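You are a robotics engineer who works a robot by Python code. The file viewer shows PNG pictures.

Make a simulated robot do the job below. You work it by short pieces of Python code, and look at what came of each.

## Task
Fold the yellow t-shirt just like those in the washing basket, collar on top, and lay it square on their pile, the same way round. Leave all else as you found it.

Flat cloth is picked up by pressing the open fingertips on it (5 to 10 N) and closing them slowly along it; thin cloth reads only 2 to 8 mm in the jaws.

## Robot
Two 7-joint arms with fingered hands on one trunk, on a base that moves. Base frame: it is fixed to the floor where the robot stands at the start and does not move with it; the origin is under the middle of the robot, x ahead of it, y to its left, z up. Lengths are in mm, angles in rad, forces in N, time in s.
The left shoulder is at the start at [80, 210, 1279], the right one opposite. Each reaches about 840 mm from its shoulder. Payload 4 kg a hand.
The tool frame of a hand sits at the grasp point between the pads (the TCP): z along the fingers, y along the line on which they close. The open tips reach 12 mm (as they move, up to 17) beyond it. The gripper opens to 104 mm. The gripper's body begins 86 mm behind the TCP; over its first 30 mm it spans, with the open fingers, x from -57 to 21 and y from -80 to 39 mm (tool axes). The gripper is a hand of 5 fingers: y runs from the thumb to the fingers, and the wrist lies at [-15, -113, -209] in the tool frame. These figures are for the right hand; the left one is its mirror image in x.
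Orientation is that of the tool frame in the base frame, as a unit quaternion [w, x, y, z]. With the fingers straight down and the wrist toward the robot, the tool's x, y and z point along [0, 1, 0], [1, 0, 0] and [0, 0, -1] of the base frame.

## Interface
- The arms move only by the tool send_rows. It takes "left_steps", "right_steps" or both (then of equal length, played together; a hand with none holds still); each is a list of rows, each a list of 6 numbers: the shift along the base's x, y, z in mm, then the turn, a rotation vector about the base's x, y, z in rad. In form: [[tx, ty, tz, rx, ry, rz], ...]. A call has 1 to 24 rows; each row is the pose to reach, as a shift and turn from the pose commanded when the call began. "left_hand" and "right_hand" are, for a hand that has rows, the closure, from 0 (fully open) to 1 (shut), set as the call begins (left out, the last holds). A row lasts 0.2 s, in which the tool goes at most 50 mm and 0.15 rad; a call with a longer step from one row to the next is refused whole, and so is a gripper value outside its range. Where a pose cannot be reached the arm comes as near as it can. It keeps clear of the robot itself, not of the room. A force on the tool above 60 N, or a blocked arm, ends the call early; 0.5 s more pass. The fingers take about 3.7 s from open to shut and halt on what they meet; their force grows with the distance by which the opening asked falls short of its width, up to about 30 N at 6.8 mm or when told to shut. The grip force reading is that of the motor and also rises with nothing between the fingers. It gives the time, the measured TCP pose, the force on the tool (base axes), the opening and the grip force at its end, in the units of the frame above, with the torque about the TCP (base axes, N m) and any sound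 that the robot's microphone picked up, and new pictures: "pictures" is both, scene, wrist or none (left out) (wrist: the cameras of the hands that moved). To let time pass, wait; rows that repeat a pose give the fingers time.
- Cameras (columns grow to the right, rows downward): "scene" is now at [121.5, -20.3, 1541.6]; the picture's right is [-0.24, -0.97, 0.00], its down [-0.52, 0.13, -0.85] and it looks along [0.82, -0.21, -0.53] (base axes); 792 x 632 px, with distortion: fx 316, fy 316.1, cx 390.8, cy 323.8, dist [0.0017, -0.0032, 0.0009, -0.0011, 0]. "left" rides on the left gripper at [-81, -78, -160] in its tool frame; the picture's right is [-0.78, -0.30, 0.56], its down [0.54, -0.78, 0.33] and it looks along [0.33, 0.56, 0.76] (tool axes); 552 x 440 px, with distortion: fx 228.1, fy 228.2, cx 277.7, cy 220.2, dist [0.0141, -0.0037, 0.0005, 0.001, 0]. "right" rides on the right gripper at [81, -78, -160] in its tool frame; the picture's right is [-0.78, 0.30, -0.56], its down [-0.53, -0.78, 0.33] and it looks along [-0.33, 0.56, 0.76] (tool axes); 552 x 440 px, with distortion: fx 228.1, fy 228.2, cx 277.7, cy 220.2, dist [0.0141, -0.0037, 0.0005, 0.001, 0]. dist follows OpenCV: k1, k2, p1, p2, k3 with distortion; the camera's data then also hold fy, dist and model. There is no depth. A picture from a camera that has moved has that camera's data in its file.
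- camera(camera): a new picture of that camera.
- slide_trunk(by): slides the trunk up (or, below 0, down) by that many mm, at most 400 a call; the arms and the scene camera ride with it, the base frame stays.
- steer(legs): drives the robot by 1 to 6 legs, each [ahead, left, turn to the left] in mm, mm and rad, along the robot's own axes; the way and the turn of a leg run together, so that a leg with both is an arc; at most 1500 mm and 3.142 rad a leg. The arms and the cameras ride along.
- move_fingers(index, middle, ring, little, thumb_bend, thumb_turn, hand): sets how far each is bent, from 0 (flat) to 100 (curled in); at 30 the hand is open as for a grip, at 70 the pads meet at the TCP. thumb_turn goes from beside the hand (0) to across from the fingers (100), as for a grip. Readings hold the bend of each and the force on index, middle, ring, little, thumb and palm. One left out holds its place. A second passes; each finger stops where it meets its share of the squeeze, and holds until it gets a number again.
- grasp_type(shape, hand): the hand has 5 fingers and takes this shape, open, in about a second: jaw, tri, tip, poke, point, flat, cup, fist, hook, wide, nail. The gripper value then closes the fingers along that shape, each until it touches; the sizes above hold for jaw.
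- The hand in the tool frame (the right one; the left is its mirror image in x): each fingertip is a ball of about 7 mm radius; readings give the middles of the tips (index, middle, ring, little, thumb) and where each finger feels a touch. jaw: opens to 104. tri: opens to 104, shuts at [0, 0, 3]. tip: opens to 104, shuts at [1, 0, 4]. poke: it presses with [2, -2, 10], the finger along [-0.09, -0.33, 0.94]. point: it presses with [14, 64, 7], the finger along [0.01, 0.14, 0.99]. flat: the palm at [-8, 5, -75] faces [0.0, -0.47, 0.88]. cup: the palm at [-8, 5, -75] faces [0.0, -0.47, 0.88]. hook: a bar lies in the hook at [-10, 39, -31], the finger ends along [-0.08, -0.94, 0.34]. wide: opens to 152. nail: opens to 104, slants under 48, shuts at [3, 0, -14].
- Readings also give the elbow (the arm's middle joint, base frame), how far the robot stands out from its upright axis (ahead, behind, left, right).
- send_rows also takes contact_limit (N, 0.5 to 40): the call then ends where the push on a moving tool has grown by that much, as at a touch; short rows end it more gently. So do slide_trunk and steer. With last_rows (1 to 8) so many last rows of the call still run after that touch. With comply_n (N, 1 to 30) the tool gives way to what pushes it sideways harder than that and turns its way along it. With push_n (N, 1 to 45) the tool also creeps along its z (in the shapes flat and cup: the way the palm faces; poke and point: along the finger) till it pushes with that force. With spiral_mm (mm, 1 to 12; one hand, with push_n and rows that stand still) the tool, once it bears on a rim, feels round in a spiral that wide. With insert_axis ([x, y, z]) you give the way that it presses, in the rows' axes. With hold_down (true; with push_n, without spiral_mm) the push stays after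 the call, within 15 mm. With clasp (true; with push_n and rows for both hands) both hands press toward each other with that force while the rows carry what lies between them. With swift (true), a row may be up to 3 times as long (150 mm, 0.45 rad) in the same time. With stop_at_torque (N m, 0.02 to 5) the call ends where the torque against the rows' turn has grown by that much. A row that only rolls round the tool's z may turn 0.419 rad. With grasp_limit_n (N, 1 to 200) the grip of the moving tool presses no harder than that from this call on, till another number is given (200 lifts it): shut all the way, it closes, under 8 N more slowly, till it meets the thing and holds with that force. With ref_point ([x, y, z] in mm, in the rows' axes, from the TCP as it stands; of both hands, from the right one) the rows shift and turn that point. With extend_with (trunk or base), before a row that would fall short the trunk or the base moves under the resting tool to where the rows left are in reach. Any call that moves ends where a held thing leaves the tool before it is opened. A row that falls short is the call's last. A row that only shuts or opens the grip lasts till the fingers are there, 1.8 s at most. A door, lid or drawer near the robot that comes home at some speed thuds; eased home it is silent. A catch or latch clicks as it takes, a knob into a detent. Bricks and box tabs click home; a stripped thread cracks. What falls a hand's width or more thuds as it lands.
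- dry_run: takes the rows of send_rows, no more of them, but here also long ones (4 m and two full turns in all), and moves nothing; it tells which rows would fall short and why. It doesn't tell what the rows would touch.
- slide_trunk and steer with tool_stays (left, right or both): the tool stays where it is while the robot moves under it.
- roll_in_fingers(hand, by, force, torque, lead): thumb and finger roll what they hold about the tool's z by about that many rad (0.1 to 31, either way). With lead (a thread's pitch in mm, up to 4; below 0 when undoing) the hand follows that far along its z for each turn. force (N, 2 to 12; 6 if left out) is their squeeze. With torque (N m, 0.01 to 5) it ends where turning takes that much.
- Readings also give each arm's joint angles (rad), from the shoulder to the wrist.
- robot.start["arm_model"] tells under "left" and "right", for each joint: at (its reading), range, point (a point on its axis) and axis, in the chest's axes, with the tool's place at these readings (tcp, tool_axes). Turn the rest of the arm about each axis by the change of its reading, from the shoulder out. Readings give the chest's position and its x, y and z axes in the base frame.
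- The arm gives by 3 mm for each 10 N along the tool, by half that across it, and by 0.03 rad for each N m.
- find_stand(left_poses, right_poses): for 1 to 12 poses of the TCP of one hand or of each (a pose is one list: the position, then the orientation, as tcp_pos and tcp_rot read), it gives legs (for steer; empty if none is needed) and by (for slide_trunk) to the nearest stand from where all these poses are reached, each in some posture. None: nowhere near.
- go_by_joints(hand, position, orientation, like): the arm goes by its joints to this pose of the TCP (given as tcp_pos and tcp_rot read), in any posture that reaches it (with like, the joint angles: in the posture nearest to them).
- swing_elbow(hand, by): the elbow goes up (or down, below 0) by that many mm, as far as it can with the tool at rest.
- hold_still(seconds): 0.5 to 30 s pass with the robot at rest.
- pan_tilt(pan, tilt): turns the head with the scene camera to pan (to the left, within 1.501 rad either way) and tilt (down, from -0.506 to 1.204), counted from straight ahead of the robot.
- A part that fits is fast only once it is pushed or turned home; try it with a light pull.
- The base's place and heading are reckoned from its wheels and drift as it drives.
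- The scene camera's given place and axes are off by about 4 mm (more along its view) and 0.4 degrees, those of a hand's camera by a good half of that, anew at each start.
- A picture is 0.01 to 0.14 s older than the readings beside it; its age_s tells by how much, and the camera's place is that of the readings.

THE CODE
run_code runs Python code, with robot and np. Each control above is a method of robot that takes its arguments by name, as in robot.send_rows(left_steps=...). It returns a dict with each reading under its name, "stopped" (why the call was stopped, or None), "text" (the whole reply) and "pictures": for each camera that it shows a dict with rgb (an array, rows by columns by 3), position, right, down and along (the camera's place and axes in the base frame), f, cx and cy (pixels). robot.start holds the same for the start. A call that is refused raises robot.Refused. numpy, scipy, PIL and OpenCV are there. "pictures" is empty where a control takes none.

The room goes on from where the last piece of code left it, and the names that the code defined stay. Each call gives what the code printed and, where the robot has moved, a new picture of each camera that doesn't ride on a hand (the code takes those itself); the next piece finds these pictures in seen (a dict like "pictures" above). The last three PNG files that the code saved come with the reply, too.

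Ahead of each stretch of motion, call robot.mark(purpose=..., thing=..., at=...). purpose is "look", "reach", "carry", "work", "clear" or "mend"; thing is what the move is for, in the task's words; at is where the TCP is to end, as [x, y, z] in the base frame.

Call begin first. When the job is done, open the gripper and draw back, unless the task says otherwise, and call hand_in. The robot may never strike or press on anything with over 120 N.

Request:
begin()

```text
The code runs in /workdir/runs/start0.
time_s: 0.0
left_tcp_pos: [531.2, 277.4, 1108.0]
left_tcp_rot: [0.0, 0.707, 0.707, -0.001]
left_contact_force: [0.0, 0.0, 0.0]
left_ft_torque: [0.0, 0.0, 0.0]
left_gripper_width: 103.7
left_gripper_force: 0.1
left_shape: jaw
left_bend: [30.0, 30.0, 30.0, 30.0, 30.0, 97.0]
left_finger forces: [0.0, 0.0, 0.0, 0.0, 0.0, 0.1]
left_fingertips: [[-6.5, 58.0, 2.8], [11.2, 58.7, 4.3], [28.0, 60.7, -0.1], [43.3, 57.6, -18.7], [-0.4, -59.1, 2.7]]
left_joint angles: [0.841, 1.007, -0.813, 1.778, 0.707, -1.719, 0.346]
left_elbow: [233.0, 403.0, 1107.0]
right_tcp_pos: [436.3, -135.6, 1059.6]
right_tcp_rot: [0.001, 0.707, 0.708, -0.001]
right_contact_force: [0.0, 0.0, 0.0]
right_ft_torque: [0.0, 0.0, 0.0]
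right_gripper_width: 103.7
right_gripper_force: 0.1
right_shape: jaw
right_bend: [30.0, 30.0, 30.0, 30.0, 30.0, 97.0]
right_finger forces: [0.0, 0.0, 0.0, 0.0, 0.1, 0.0]
right_fingertips: [[5.6, 58.4, 2.3], [-11.7, 59.1, 3.5], [-28.0, 59.3, 0.2], [-43.2, 56.7, -18.6], [-0.5, -59.5, 2.2]]
right_joint angles: [-1.157, 0.824, 1.121, 2.161, -0.675, -1.71, -0.473]
right_elbow: [150.0, -7.0, 1069.0]
trunk travel left (down, up): [-654.0, 186.0]
robot x, y, heading: [1.2, -2.5, 0.001]
stands out: [610.0, 270.0, 480.0, 300.0]
chest position: [3.0, 1.4, 1279.0]
chest axes: [[1.0, 0.0, -0.0023], [0.0, 1.0, -0.0011], [0.0023, 0.0011, 1.0]]
head pan, tilt: [-0.244, 0.559]
at 0 s; pictures: scene
```

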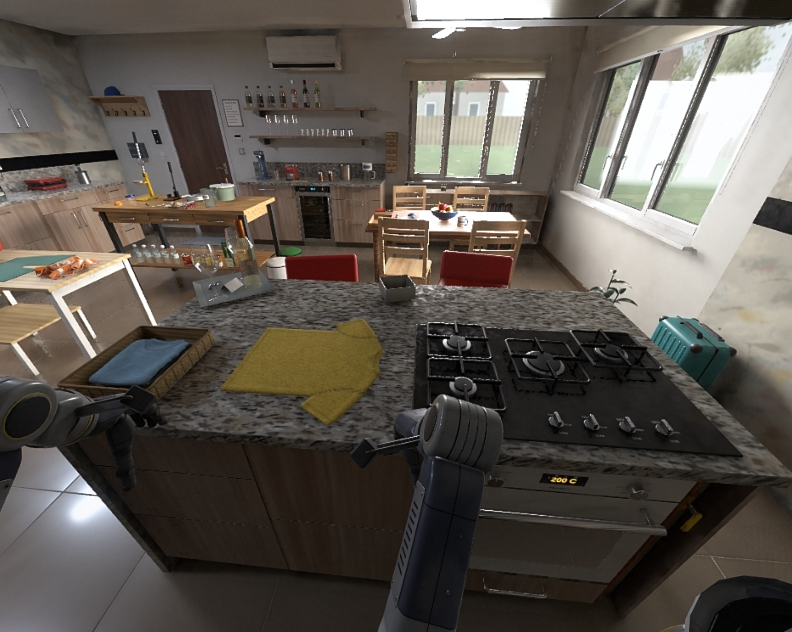

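```python
from PIL import Image
import cv2, json
print(robot.start.keys())
print({k:v for k,v in robot.start.items() if k not in('pictures','text')})
r=robot.camera(camera='scene'); p=r['pictures']['scene']
print({k:v for k,v in p.items() if k!='rgb'})
S0=p
im=Image.fromarray(p['rgb']); im.crop((40,290,440,460)).resize((1600,680),Image.LANCZOS).save('a.png')
for c in('left','right'):
    r=robot.camera(camera=c); q=r['pictures'][c]
    print({k:v for k,v in q.items() if k!='rgb'})
    Image.fromarray(q['rgb']).resize((1104,880),Image.LANCZOS).save(c+'.png')
```

```text
dict_keys(['stopped', 'text', 'time_s', 'left_tcp_pos', 'left_tcp_rot', 'left_contact_force', 'left_ft_torque', 'left_gripper_width', 'left_gripper_force', 'left_shape', 'left_bend', 'left_finger forces', 'left_fingertips', 'left_joint angles', 'left_elbow', 'right_tcp_pos', 'right_tcp_rot', 'right_contact_force', 'right_ft_torque', 'right_gripper_width', 'right_gripper_force', 'right_shape', 'right_bend', 'right_finger forces', 'right_fingertips', 'right_joint angles', 'right_elbow', 'trunk travel left (down, up)', 'robot x, y, heading', 'stands out', 'chest position', 'chest axes', 'head pan, tilt', 'pictures', 'arm_model'])
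{'stopped': None, 'time_s': 0.0, 'left_tcp_pos': [531.2, 277.4, 1108.0], 'left_tcp_rot': [0.0, 0.707, 0.707, -0.001], 'left_contact_force': [0.0, 0.0, 0.0], 'left_ft_torque': [0.0, 0.0, 0.0], 'left_gripper_width': 103.7, 'left_gripper_force': 0.1, 'left_shape': 'jaw', 'left_bend': [30.0, 30.0, 30.0, 30.0, 30.0, 97.0], 'left_finger forces': [0.0, 0.0, 0.0, 0.0, 0.0, 0.1], 'left_fingertips': [[-6.5, 58.0, 2.8], [11.2, 58.7, 4.3], [28.0, 60.7, -0.1], [43.3, 57.6, -18.7], [-0.4, -59.1, 2.7]], 'left_joint angles': [0.841, 1.007, -0.813, 1.778, 0.707, -1.719, 0.346], 'left_elbow': [233.0, 403.0, 1107.0], 'right_tcp_pos': [436.3, -135.6, 1059.6], 'right_tcp_rot': [0.001, 0.707, 0.708, -0.001], 'right_contact_force': [0.0, 0.0, 0.0], 'right_ft_torque': [0.0, 0.0, 0.0], 'right_gripper_width': 103.7, 'right_gripper_force': 0.1, 'right_shape': 'jaw', 'right_bend': [30.0, 30.0, 30.0, 30.0, 30.0, 97.0], 'right_finger forces': [0.0, 0.0, 0.0, 0.0, 0.1, 0.0], 'right_fingertips': [[5.6, 58.4, 2.3], [-11.7, 59.1, 3.5], [-28.0, 59.3, 0.2], [-43.2, 56.7, -18.6], [-0.5, -59.5, 2.2]], 'right_joint angles': [-1.157, 0.824, 1.121, 2.161, -0.675, -1.71, -0.473], 'right_elbow': [150.0, -7.0, 1069.0], 'trunk travel left (down, up)': [-654.0, 186.0], 'robot x, y, heading': [1.2, -2.5, 0.001], 'stands out': [610.0, 270.0, 480.0, 300.0], 'chest position': [3.0, 1.4, 1279.0], 'chest axes': [[1.0, 0.0, -0.0023], [0.0, 1.0, -0.0011], [0.0023, 0.0011, 1.0]], 'head pan, tilt': [-0.244, 0.559], 'arm_model': {'left': {'at': [0.8416, 1.00688, -0.81297, 1.77832, 0.70773, -1.71932, 0.34592], 'range': [[-1.8675, 1.8675], [-1.15192, 2.16421], [-2.56563, 2.56563], [0.03491, 2.56563], [-2.86234, 2.86234], [-2.00713, 2.00713], [-3.00197, 3.00197]], 'point': [[76.9, 208.5, 70.5], [77.0, 208.6, 0.5], [127.8, 265.4,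 -47.4], [230.6, 402.0, -170.9], [278.9, 358.3, -97.6], [411.9, 289.7, 41.1], [454.2, 289.8, -14.7]], 'axis': [[-0.0023, -0.0011, 1.0], [0.7457, -0.6663, 0.001], [-0.5644, -0.6308, 0.5325], [0.2553, -0.7468, -0.614], [-0.6519, 0.3361, -0.6798], [-0.2702, -0.9405, -0.2059], [-0.6043, -0.0008, 0.7967]], 'slides': [False, False, False, False, False, False, False], 'tcp': [526.0, 274.9, -167.8], 'tool_axes': [[0.0001, 1.0, 0.0011], [1.0, -0.0001, 0.0032], [0.0032, 0.0011, -1.0]]}, 'right': {'at': [-1.15715, 0.82414, 1.1212, 2.16107, -0.67492, -1.71077, -0.47351], 'range': [[-1.8675, 1.8675], [-1.15192, 2.16421], [-2.56563, 2.56563], [0.03491, 2.56563], [-2.86234, 2.86234], [-2.00713, 2.00713], [-3.00197, 3.00197]], 'point': [[76.9, -211.5, 70.0], [77.0, -211.4, 0.0], [103.7, -150.9, -61.0], [147.1, -7.7, -209.7], [191.1, -61.2, -140.2], [317.1, -153.2, -8.8], [359.5, -153.1, -64.6]], 'axis': [[0.0023, 0.0011, -1.0], [0.9157, -0.4019, 0.0017], [0.2966, 0.6728, -0.6778], [0.1536, -0.7341, -0.6615], [0.618, -0.451, 0.6439], [-0.3618, -0.8904, -0.2763], [0.6049, 0.0013, -0.7963]], 'slides': [False, False, False, False, False, False, False], 'tcp': [431.4, -137.9, -217.6], 'tool_axes': [[-0.0014, 1.0, 0.0005], [1.0, 0.0014, 0.0039], [0.0039, 0.0005, -1.0]]}}}
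{'position': array([ 121.5,  -20.3, 1541.6]), 'right': array([-0.2422, -0.9702,  0.0016]), 'down': array([-0.5163,  0.1275, -0.8469]), 'along': array([ 0.8214, -0.206 , -0.5318]), 'f': 316.0, 'cx': 390.8, 'cy': 323.8, 'fy': 316.1, 'dist': array([ 0.0017, -0.0032,  0.0009, -0.0011,  0.    ]), 'model': 'radial', 'age_s': 0.038}
{'position': array([ 453.8,  197.8, 1268.4]), 'right': array([-0.2976, -0.7762, -0.5559]), 'down': array([-0.7773,  0.535 , -0.331 ]), 'along': array([ 0.5543,  0.3336, -0.7625]), 'f': 228.1, 'cx': 277.7, 'cy': 220.2, 'fy': 228.2, 'dist': array([ 0.0141, -0.0037,  0.0005,  0.001 ,  0.    ]), 'model': 'radial', 'age_s': 0.032}
{'position': array([ 358.4,  -55.1, 1219.5]), 'right': array([ 0.2976, -0.7752,  0.5572]), 'down': array([-0.7767, -0.536 , -0.3309]), 'along': array([ 0.5552, -0.3342, -0.7616]), 'f': 228.1, 'cx': 277.7, 'cy': 220.2, 'fy': 228.2, 'dist': array([ 0.0141, -0.0037,  0.0005,  0.001 ,  0.    ]), 'model': 'radial', 'age_s': 0.03}
at 0 s; pictures: a.png, left.png, right.png
```

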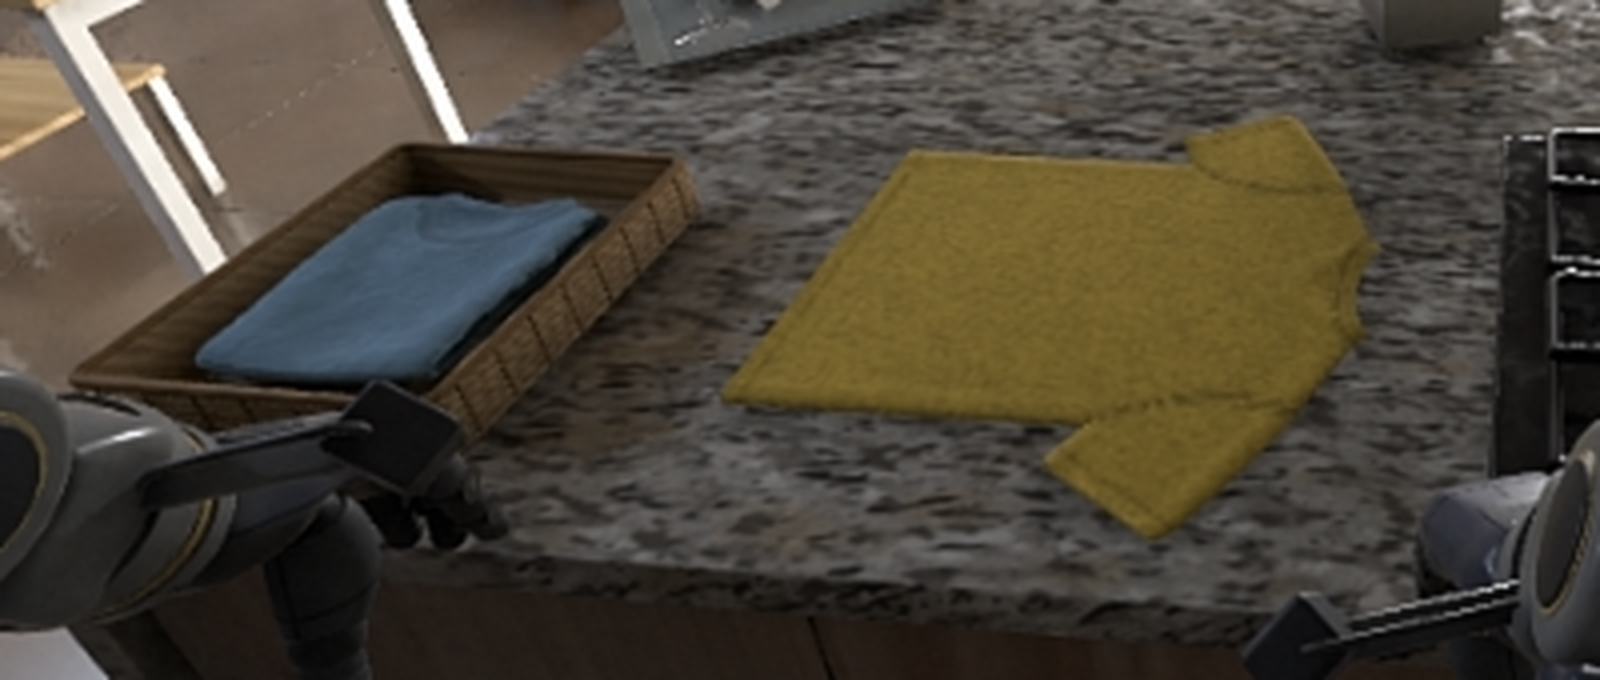

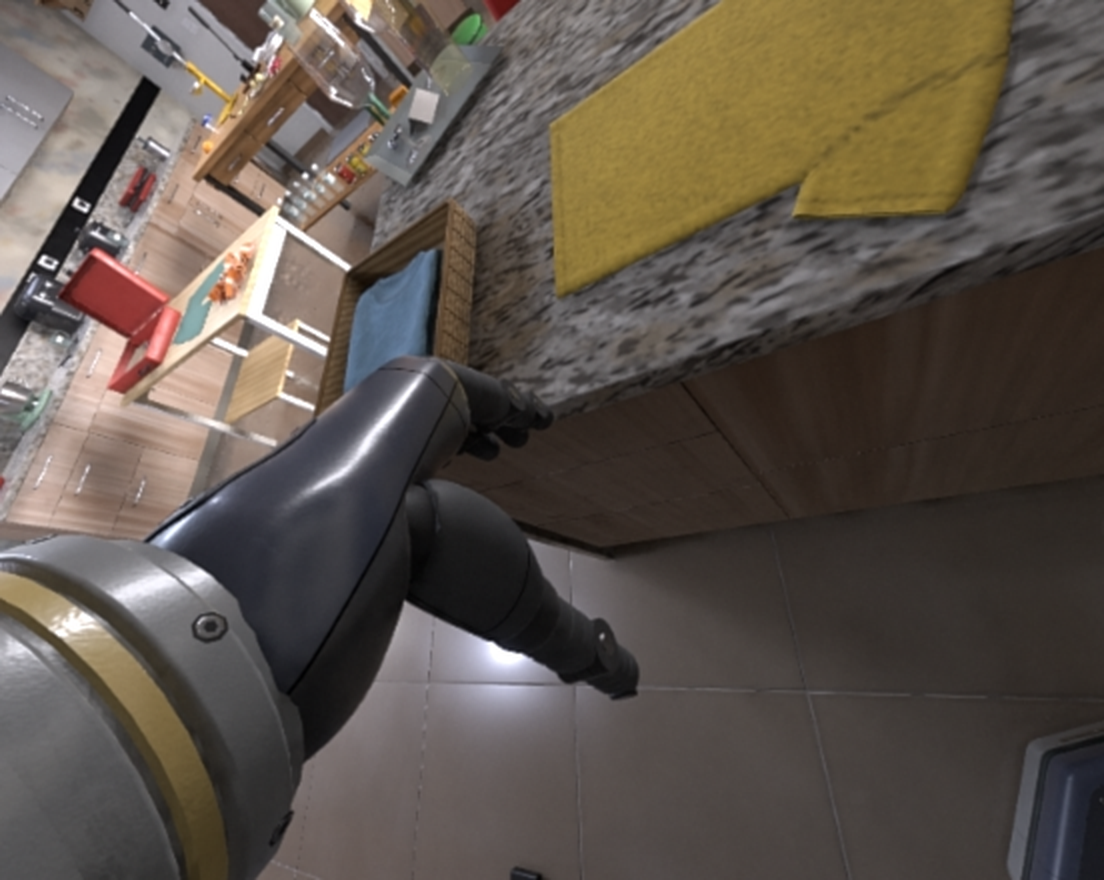

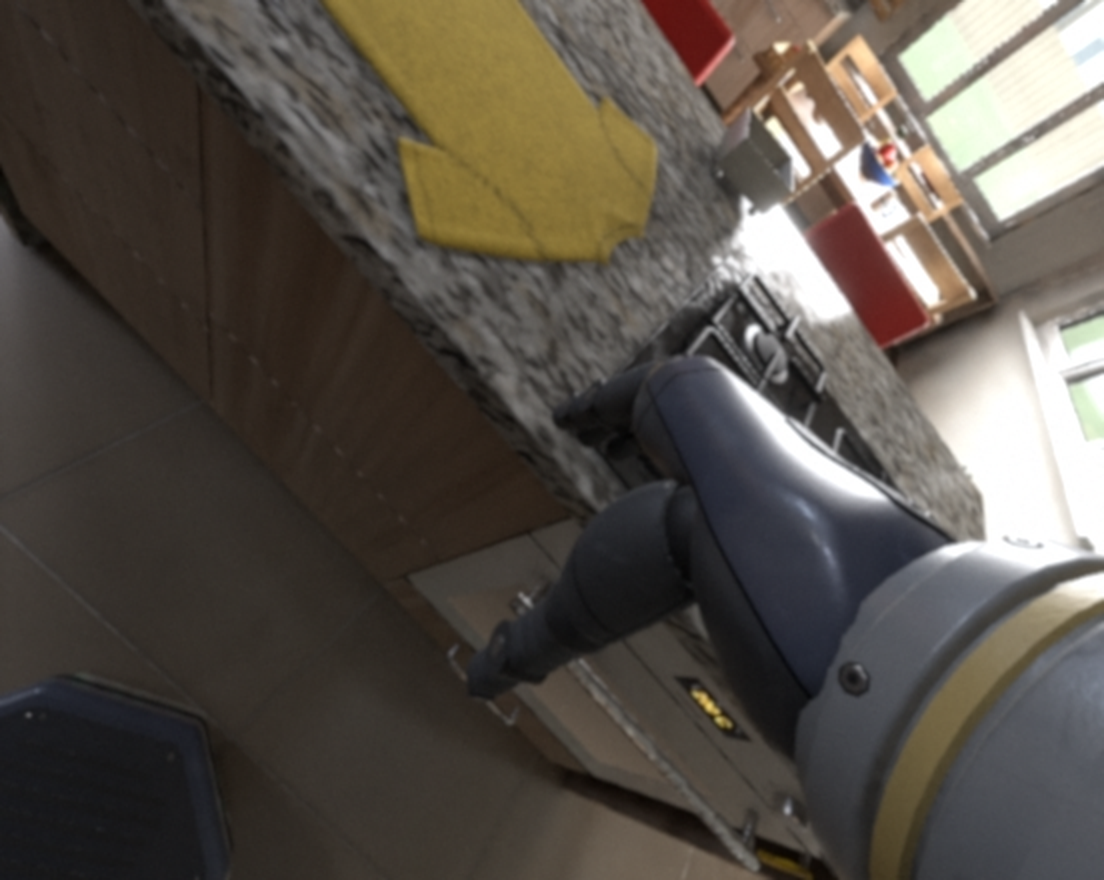

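```python
def ray(p,u,v):
    K=np.array([[p['f'],0,p['cx']],[0,p.get('fy',p['f']),p['cy']],[0,0,1]])
    n=cv2.undistortPoints(np.array([[[u,v]]],float),K,np.array(p['dist'],float))[0,0]
    d=n[0]*np.array(p['right'])+n[1]*np.array(p['down'])+np.array(p['along'])
    return np.array(p['position'],float),d/np.linalg.norm(d)
def tri(obs):
    A=np.zeros((3,3));b=np.zeros(3);R=[]
    for p,u,v in obs:
        o,d=ray(p,u,v);M=np.eye(3)-np.outer(d,d);A+=M;b+=M@o;R.append((o,M))
    X=np.linalg.solve(A,b)
    return X.round(1),[round(float(np.linalg.norm(M@(X-o))),1) for o,M in R]
def onz(p,u,v,z):
    o,d=ray(p,u,v);return (o+d*(z-o[2])/d[2]).round(1)
def proj(p,X):
    X=np.asarray(X,float);D=X-np.array(p['position'])
    z=D@np.array(p['along']);x=D@np.array(p['right'])/z;y=D@np.array(p['down'])/z
    k1,k2,p1,p2,k3=p['dist'];r2=x*x+y*y;f=1+k1*r2+k2*r2**2+k3*r2**3
    xd=x*f+2*p1*x*y+p2*(r2+2*x*x);yd=y*f+p1*(r2+2*y*y)+2*p2*x*y
    u=p['f']*xd+p['cx'];v=p.get('fy',p['f'])*yd+p['cy']
    bad=(z<=0)|(r2>6)
    return np.where(bad,-1,u),np.where(bad,-1,v)
def top(p,z,x0,x1,y0,y1,s=1.5,name='top.png',grid=50,gain=1.0,marks=()):
    H=int((x1-x0)*s);W=int((y1-y0)*s)
    xs=x1-(np.arange(H)+.5)/s;ys=y1-(np.arange(W)+.5)/s
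    X=np.stack(np.broadcast_arrays(xs[:,None],ys[None,:],z),-1)
    u,v=proj(p,X)
    im=cv2.remap(np.ascontiguousarray(p['rgb']),u.astype(np.float32),v.astype(np.float32),cv2.INTER_CUBIC)
    im=np.clip(im.astype(float)*gain,0,255).astype(np.uint8)
    raw=im.copy()
    if grid:
        ov=im.copy()
        for x in range(int(np.ceil(x0/grid))*grid,int(x1),grid):
            r=int((x1-x)*s);cv2.line(ov,(0,r),(W,r),(255,255,255),1)
        for y in range(int(np.ceil(y0/grid))*grid,int(y1),grid):
            c=int((y1-y)*s);cv2.line(ov,(c,0),(c,H),(255,255,255),1)
        im=cv2.addWeighted(ov,.22,im,.78,0)
        for x in range(int(np.ceil(x0/grid))*grid,int(x1),grid):
            cv2.putText(im,str(x),(2,int((x1-x)*s)+4),0,.45,(0,255,255),1,cv2.LINE_AA)
        for y in range(int(np.ceil(y0/grid))*grid,int(y1),grid):
            cv2.putText(im,str(y),(int((y1-y)*s)-14,12),0,.45,(0,255,255),1,cv2.LINE_AA)
    for m in marks:
        cv2.circle(im,(int((y1-m[1])*s),int((x1-m[0])*s)),4,(255,0,0),1,cv2.LINE_AA)
    if name: Image.fromarray(im).save(name)
    return raw
L0=robot.camera(camera='left')['pictures']['left'];R0=robot.camera(camera='right')['pictures']['right']
def sc(a,b): return (S0,40+a/4-.5,290+b/4-.5)
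def lc(a,b): return (L0,a/2-.5,b/2-.5)
def rc(a,b): return (R0,a/2-.5,b/2-.5)
print(tri([sc(722,399),lc(558,296)]))
print(tri([sc(910,152),lc(552,122)]))
print(tri([sc(1045,461),lc(794,215),rc(400,139)]))
print(tri([sc(1158,540),lc(951,211),rc(420,238)]))
print(tri([sc(1293,116),rc(657,143)]))
print('basket',tri([sc(677,155),lc(452,202)]),tri([sc(402,146),lc(348,270)]))
print('blue',tri([sc(600,215),lc(440,250)]))
```

```text
(array([863.6, 280.3, 925.9]), [4.0, 4.0])
(array([1143.7,  177.1,  935.3]), [2.5, 2.5])
(array([766.5,  65.4, 909.5]), [3.6, 3.5, 0.5])
(array([682.5,  -1.5, 907.5]), [2.8, 2.7, 0.5])
(array([1130.3, -163.2,  928.4]), [1.6, 1.6])
basket (array([1116.8,  347.7,  971.9]), [1.7, 1.7]) (array([1122.9,  533.9, 1006.7]), [3.9, 3.9])
blue (array([1038.9,  386.2,  973.2]), [0.2, 0.2])
at 0 s; pictures: none, as the robot has not moved
```

```python
def g(im): 
    a=cv2.cvtColor(im,cv2.COLOR_RGB2GRAY).astype(np.float32)
    return cv2.GaussianBlur(a,(0,0),3)-cv2.GaussianBlur(a,(0,0),14)
for z in range(880,945,5):
    a=g(top(S0,z,680,900,-150,330,1,None));b=g(top(L0,z,680,900,-150,330,1,None));c=g(top(R0,z,680,900,-150,330,1,None))
    out=[]
    for u,v,sl in((a,b,np.s_[20:-20,20:330]),(a,c,np.s_[20:-20,200:-20]),(b,c,np.s_[20:-20,200:330])):
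        t=u[sl]; 
        y0,x0=sl[0].start,sl[1].start
        m=cv2.matchTemplate(v[y0-20:y0+t.shape[0]+20,x0-20:x0+t.shape[1]+20],t,cv2.TM_CCOEFF_NORMED)
        _,mx,_,loc=cv2.minMaxLoc(m);out.append((round(mx,2),loc[0]-20,loc[1]-20))
    print(z,out)
top(S0,910,550,1400,-350,750,1.3,'a.png',gain=1.5)
top(L0,910,550,1400,-350,750,1.3,'b.png');
```

```text
880 [(0.85, 13, -5), (0.85, -3, -11), (0.95, -20, -6)]
885 [(0.88, 11, -6), (0.88, -2, -10), (0.96, -18, -4)]
890 [(0.9, 9, -7), (0.9, -1, -8), (0.96, -14, -2)]
895 [(0.93, 7, -8), (0.93, 0, -7), (0.96, -10, 0)]
900 [(0.95, 5, -8), (0.94, 0, -6), (0.96, -7, 2)]
905 [(0.96, 3, -9), (0.95, 1, -5), (0.96, -3, 4)]
910 [(0.97, 1, -10), (0.96, 2, -4), (0.96, 1, 6)]
915 [(0.98, -1, -10), (0.95, 3, -2), (0.96, 5, 8)]
920 [(0.98, -3, -11), (0.93, 4, -1), (0.96, 8, 10)]
925 [(0.97, -4, -11), (0.9, 4, 0), (0.96, 12, 12)]
930 [(0.96, -6, -12), (0.87, 5, 2), (0.96, 16, 15)]
935 [(0.94, -8, -12), (0.83, 6, 3), (0.95, 20, 17)]
940 [(0.91, -10, -13), (0.78, 7, 5), (0.88, 20, 18)]
at 0 s; pictures: a.png, b.png
```

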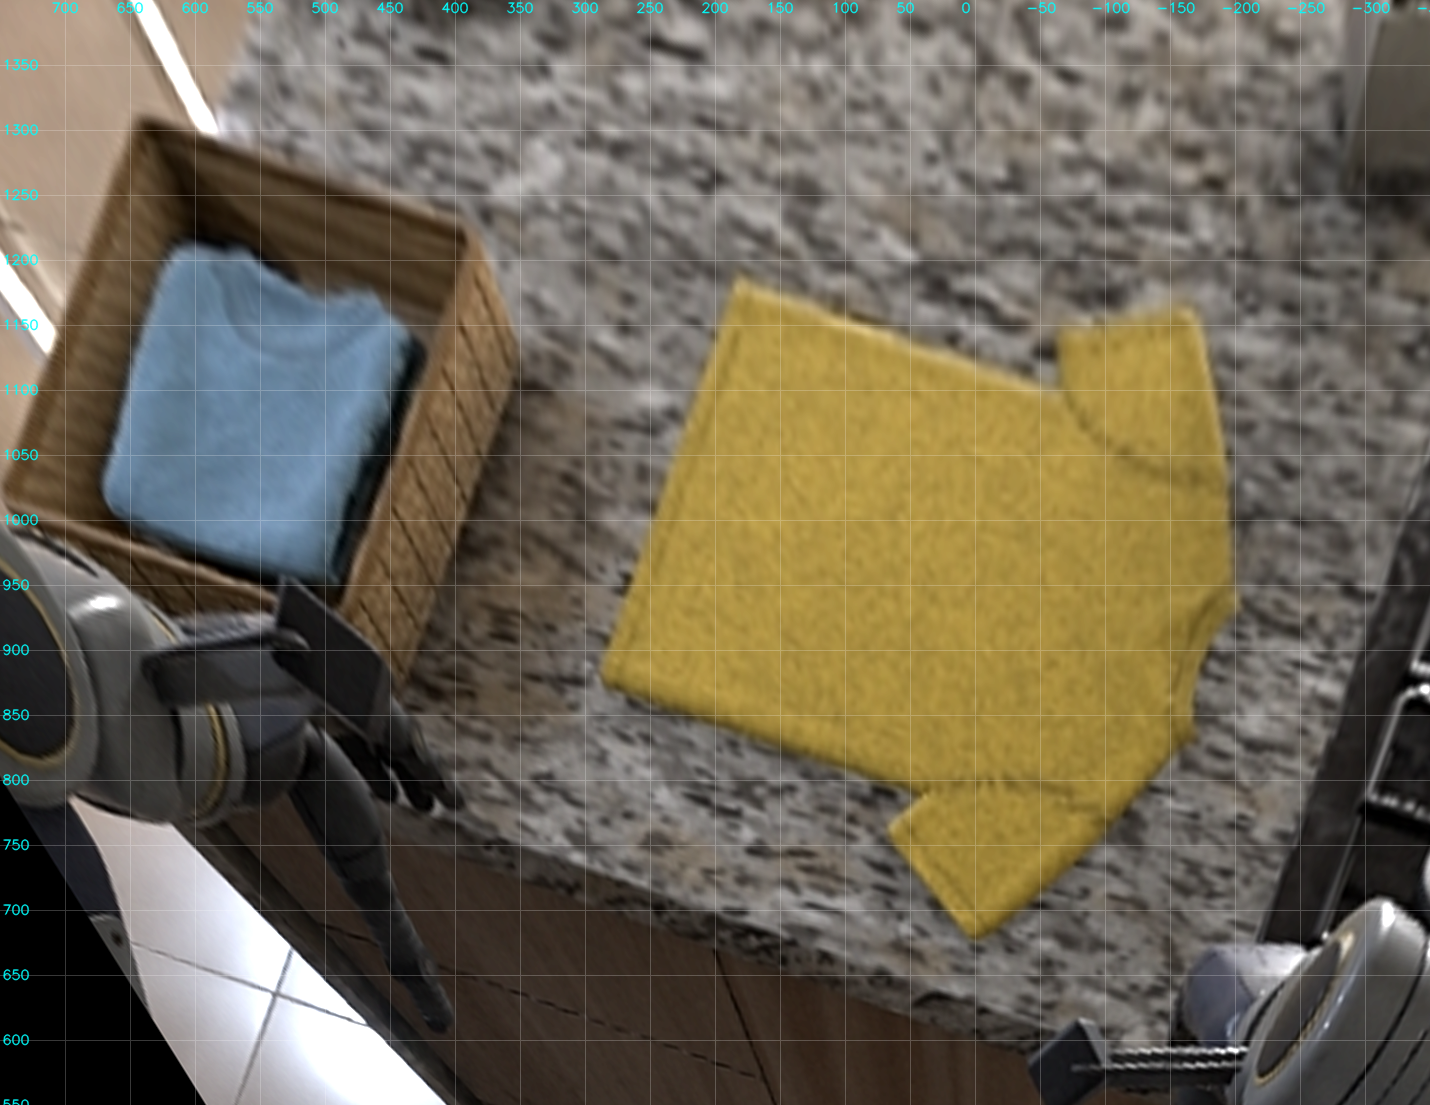

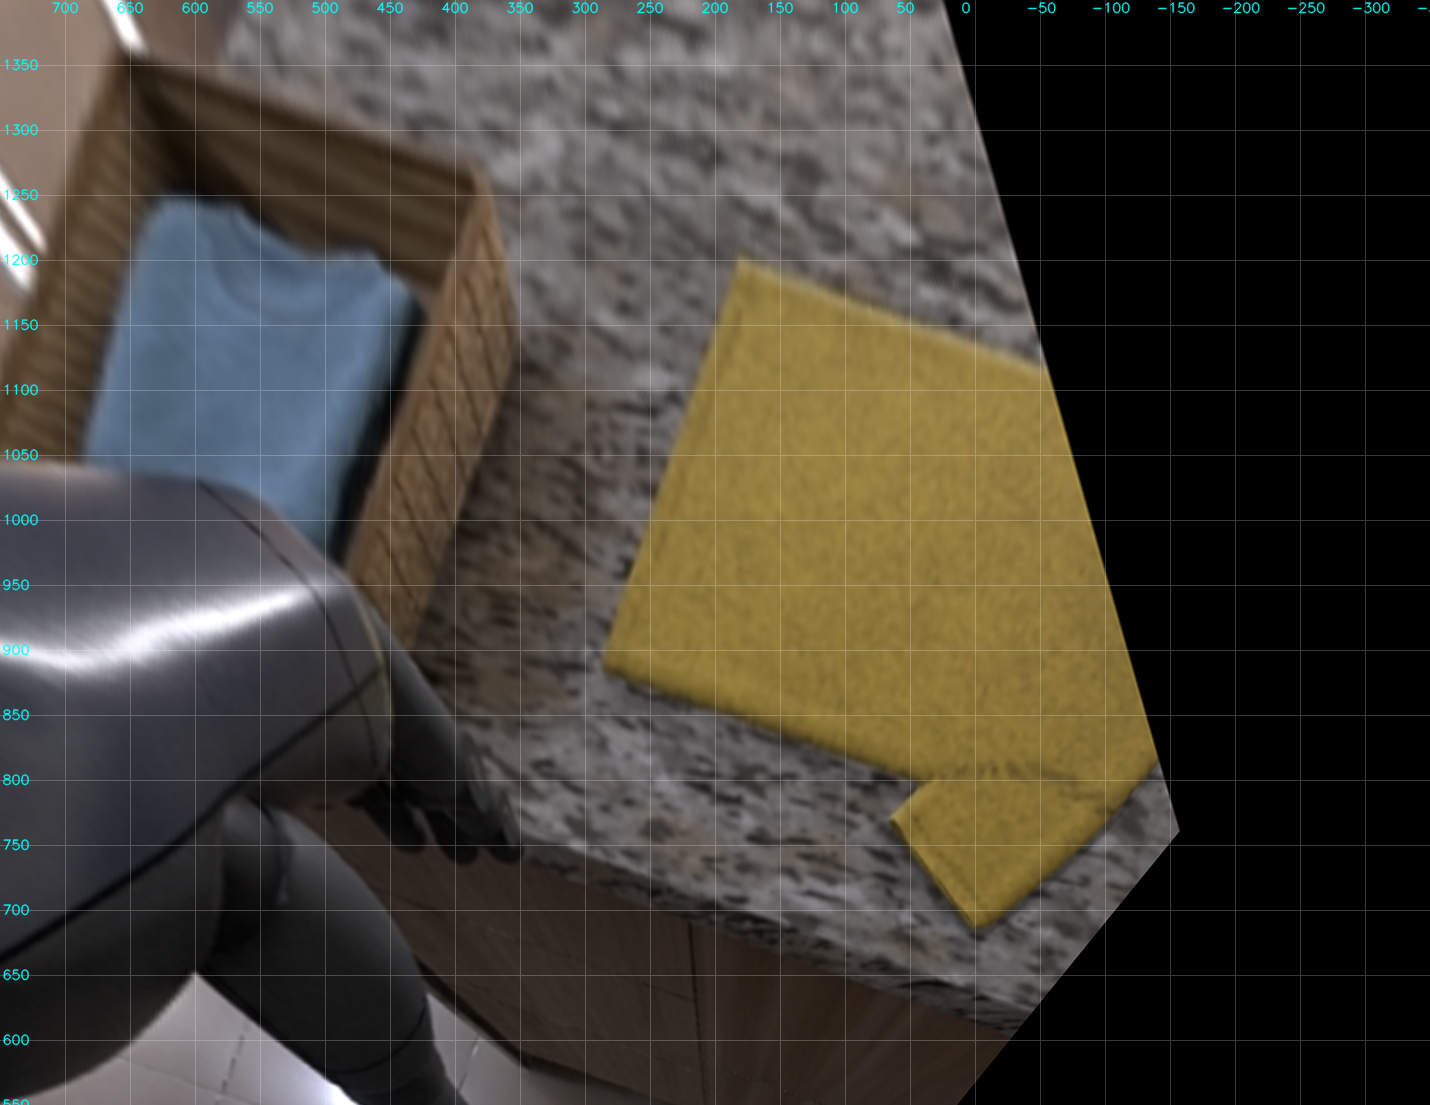

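```python
for z in (150,200,250,300,350):
    print(z,[onz(*rc(a,b),z)[:2] for a,b in((75,674),(208,718),(232,870))],[onz(*lc(a,b),z)[:2] for a,b in((1030,738),(1104,720),(1008,870))])
top(L0,0,-100,1000,-500,800,.8,'a.png',grid=100,gain=1.8)
top(R0,0,-100,1000,-500,800,.8,'b.png',grid=100,gain=1.8)
top(S0,0,-100,1000,-500,800,.8,'c.png',grid=100,gain=1.8);
```

```text
150 [array([254.3,  90.9]), array([ 252.8, -108.1]), array([  84.1, -264.1])] [array([275., 113.]), array([271.9,  17.3]), array([139.1, 248.4])]
200 [array([259.2,  84.1]), array([ 257.8, -105.6]), array([  96.9, -254.3])] [array([283. , 116.8]), array([280.1,  25.3]), array([153.2, 246.1])]
250 [array([264. ,  77.3]), array([ 262.7, -103.1]), array([ 109.7, -244.6])] [array([291. , 120.6]), array([288.2,  33.4]), array([167.2, 243.9])]
300 [array([268.9,  70.5]), array([ 267.6, -100.6]), array([ 122.6, -234.8])] [array([299. , 124.4]), array([296.3,  41.5]), array([181.3, 241.6])]
350 [array([273.8,  63.6]), array([272.6, -98.1]), array([ 135.4, -225. ])] [array([307. , 128.2]), array([304.5,  49.6]), array([195.4, 239.4])]
at 0 s; pictures: a.png, b.png, c.png
```

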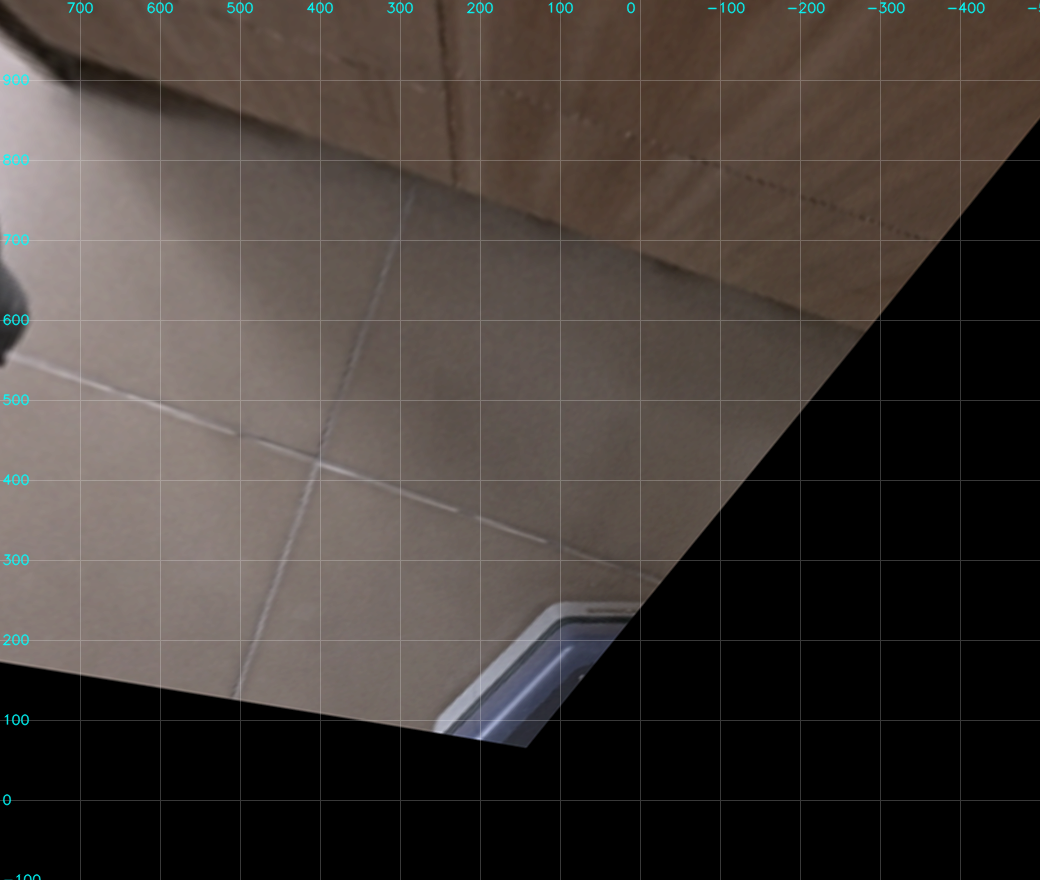

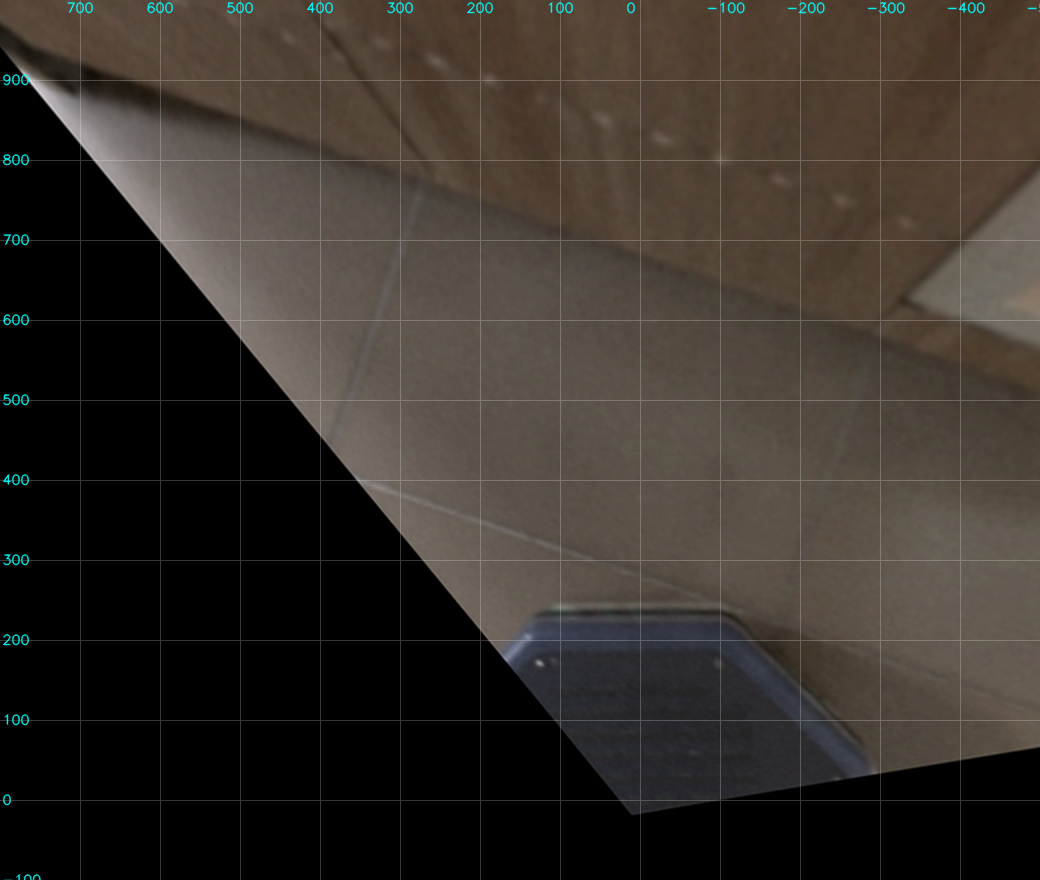

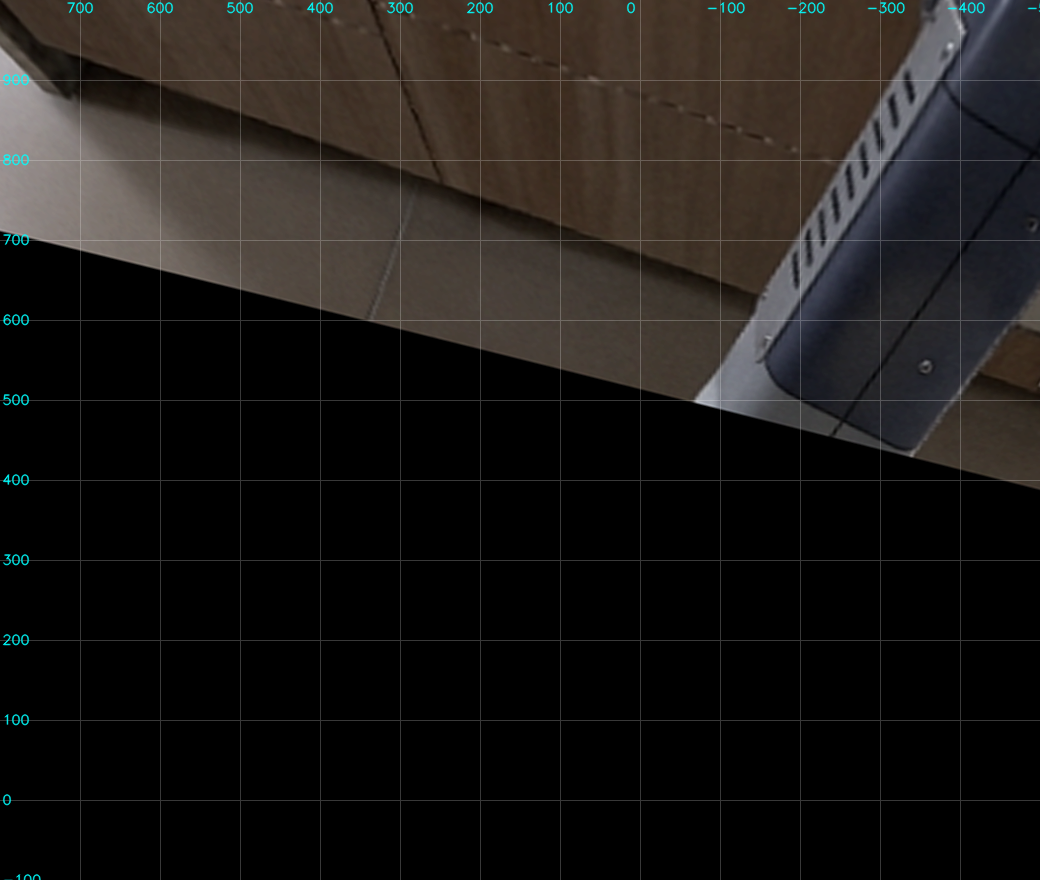

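```python
TH=-0.335
Rc=np.array([[np.cos(TH),-np.sin(TH),0],[np.sin(TH),np.cos(TH),0],[0,0,1]])
def W(a,b,z): return Rc@np.array([a,b,z],float)
def C(p): return (Rc.T@np.asarray(p,float)).round(1)
def leg_to(cur,tgt):
    x,y,h=cur;X,Y,H=tgt;th=H-h
    d=np.array([[np.cos(h),np.sin(h)],[-np.sin(h),np.cos(h)]])@np.array([X-x,Y-y])
    if abs(th)>1e-4:
        V=np.array([[np.sin(th),-(1-np.cos(th))],[1-np.cos(th),np.sin(th)]])/th
        d=np.linalg.solve(V,d)
    return [float(d[0]),float(d[1]),float(th)]
t=W(285,390,0)
leg=leg_to(robot.start['robot x, y, heading'],(t[0],t[1],TH));print(leg)
robot.mark(purpose='reach',thing='yellow t-shirt',at=W(721,254,1060).tolist())
r=robot.steer(legs=[leg]);print(r['text'])
S1=r['pictures']['scene']
```

```text
[346.22724784331194, 340.72040075071135, -0.336]
time_s: 3.3
left_tcp_pos: [988.4, 374.4, 1107.4]
left_tcp_rot: [0.0, 0.813, 0.583, -0.002]
left_contact_force: [-0.1, 1.2, -0.2]
left_ft_torque: [-0.19, -0.09, -0.03]
left_gripper_width: 103.7
left_gripper_force: 0.0
left_shape: jaw
left_bend: [30.0, 30.0, 30.0, 30.0, 30.0, 97.0]
left_finger forces: [0.0, 0.1, 0.0, 0.0, 0.0, 0.0]
left_fingertips: [[-6.5, 58.0, 2.8], [11.2, 58.7, 4.3], [28.0, 60.7, -0.1], [43.3, 57.6, -18.7], [-0.4, -59.1, 2.7]]
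left_joint angles: [0.841, 1.007, -0.812, 1.777, 0.709, -1.719, 0.346]
left_elbow: [746.0, 588.0, 1107.0]
right_tcp_pos: [766.5, 13.5, 1059.2]
right_tcp_rot: [0.0, 0.812, 0.584, -0.002]
right_contact_force: [-0.1, -1.3, 1.0]
right_ft_torque: [0.02, 0.06, 0.21]
right_gripper_width: 103.7
right_gripper_force: 0.0
right_shape: jaw
right_bend: [30.0, 30.0, 30.0, 30.0, 30.0, 97.0]
right_finger forces: [0.1, 0.0, 0.0, 0.1, 0.0, 0.0]
right_fingertips: [[5.6, 58.4, 2.3], [-11.7, 59.1, 3.5], [-28.0, 59.3, 0.2], [-43.2, 56.7, -18.6], [-0.5, -59.5, 2.2]]
right_joint angles: [-1.157, 0.824, 1.121, 2.159, -0.677, -1.71, -0.471]
right_elbow: [535.0, 227.0, 1069.0]
trunk travel left (down, up): [-654.0, 186.0]
robot x, y, heading: [396.1, 282.3, -0.322]
stands out: [610.0, 270.0, 480.0, 300.0]
chest position: [399.5, 282.0, 1279.0]
chest axes: [[0.9473, -0.3204, -0.0028], [0.3204, 0.9473, -0.0017], [0.0032, 0.0007, 1.0]]
head pan, tilt: [-0.244, 0.559]
at 3 s; pictures: scene
```

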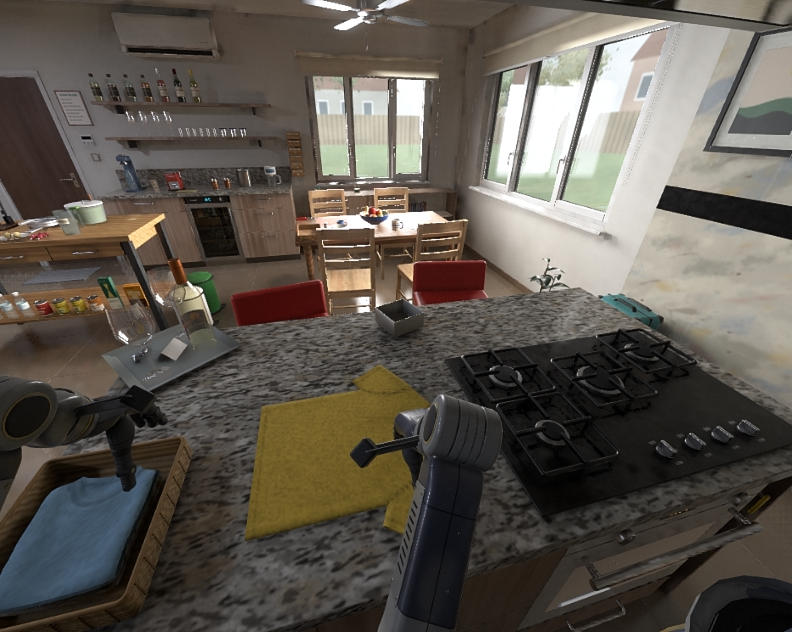

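```python
robot.mark(purpose='look',thing='folded shirts in the washing basket',at=r['right_tcp_pos'])
r=robot.pan_tilt(pan=0.2,tilt=0.9)
S2=r['pictures']['scene']
L1=robot.camera(camera='left')['pictures']['left'];R1=robot.camera(camera='right')['pictures']['right']
def toC(p):
    q=dict(p)
    for k in('position','right','down','along'): q[k]=Rc.T@np.array(p[k],float)
    return q
Image.fromarray(L1['rgb']).resize((1104,880),Image.LANCZOS).save('left.png')
Image.fromarray(R1['rgb']).resize((1104,880),Image.LANCZOS).save('right.png')
top(toC(S2),912,560,1200,50,1000,1.5,'a.png',gain=1.5);
```

```text
at 5 s; pictures: scene, left.png, right.png, a.png
```

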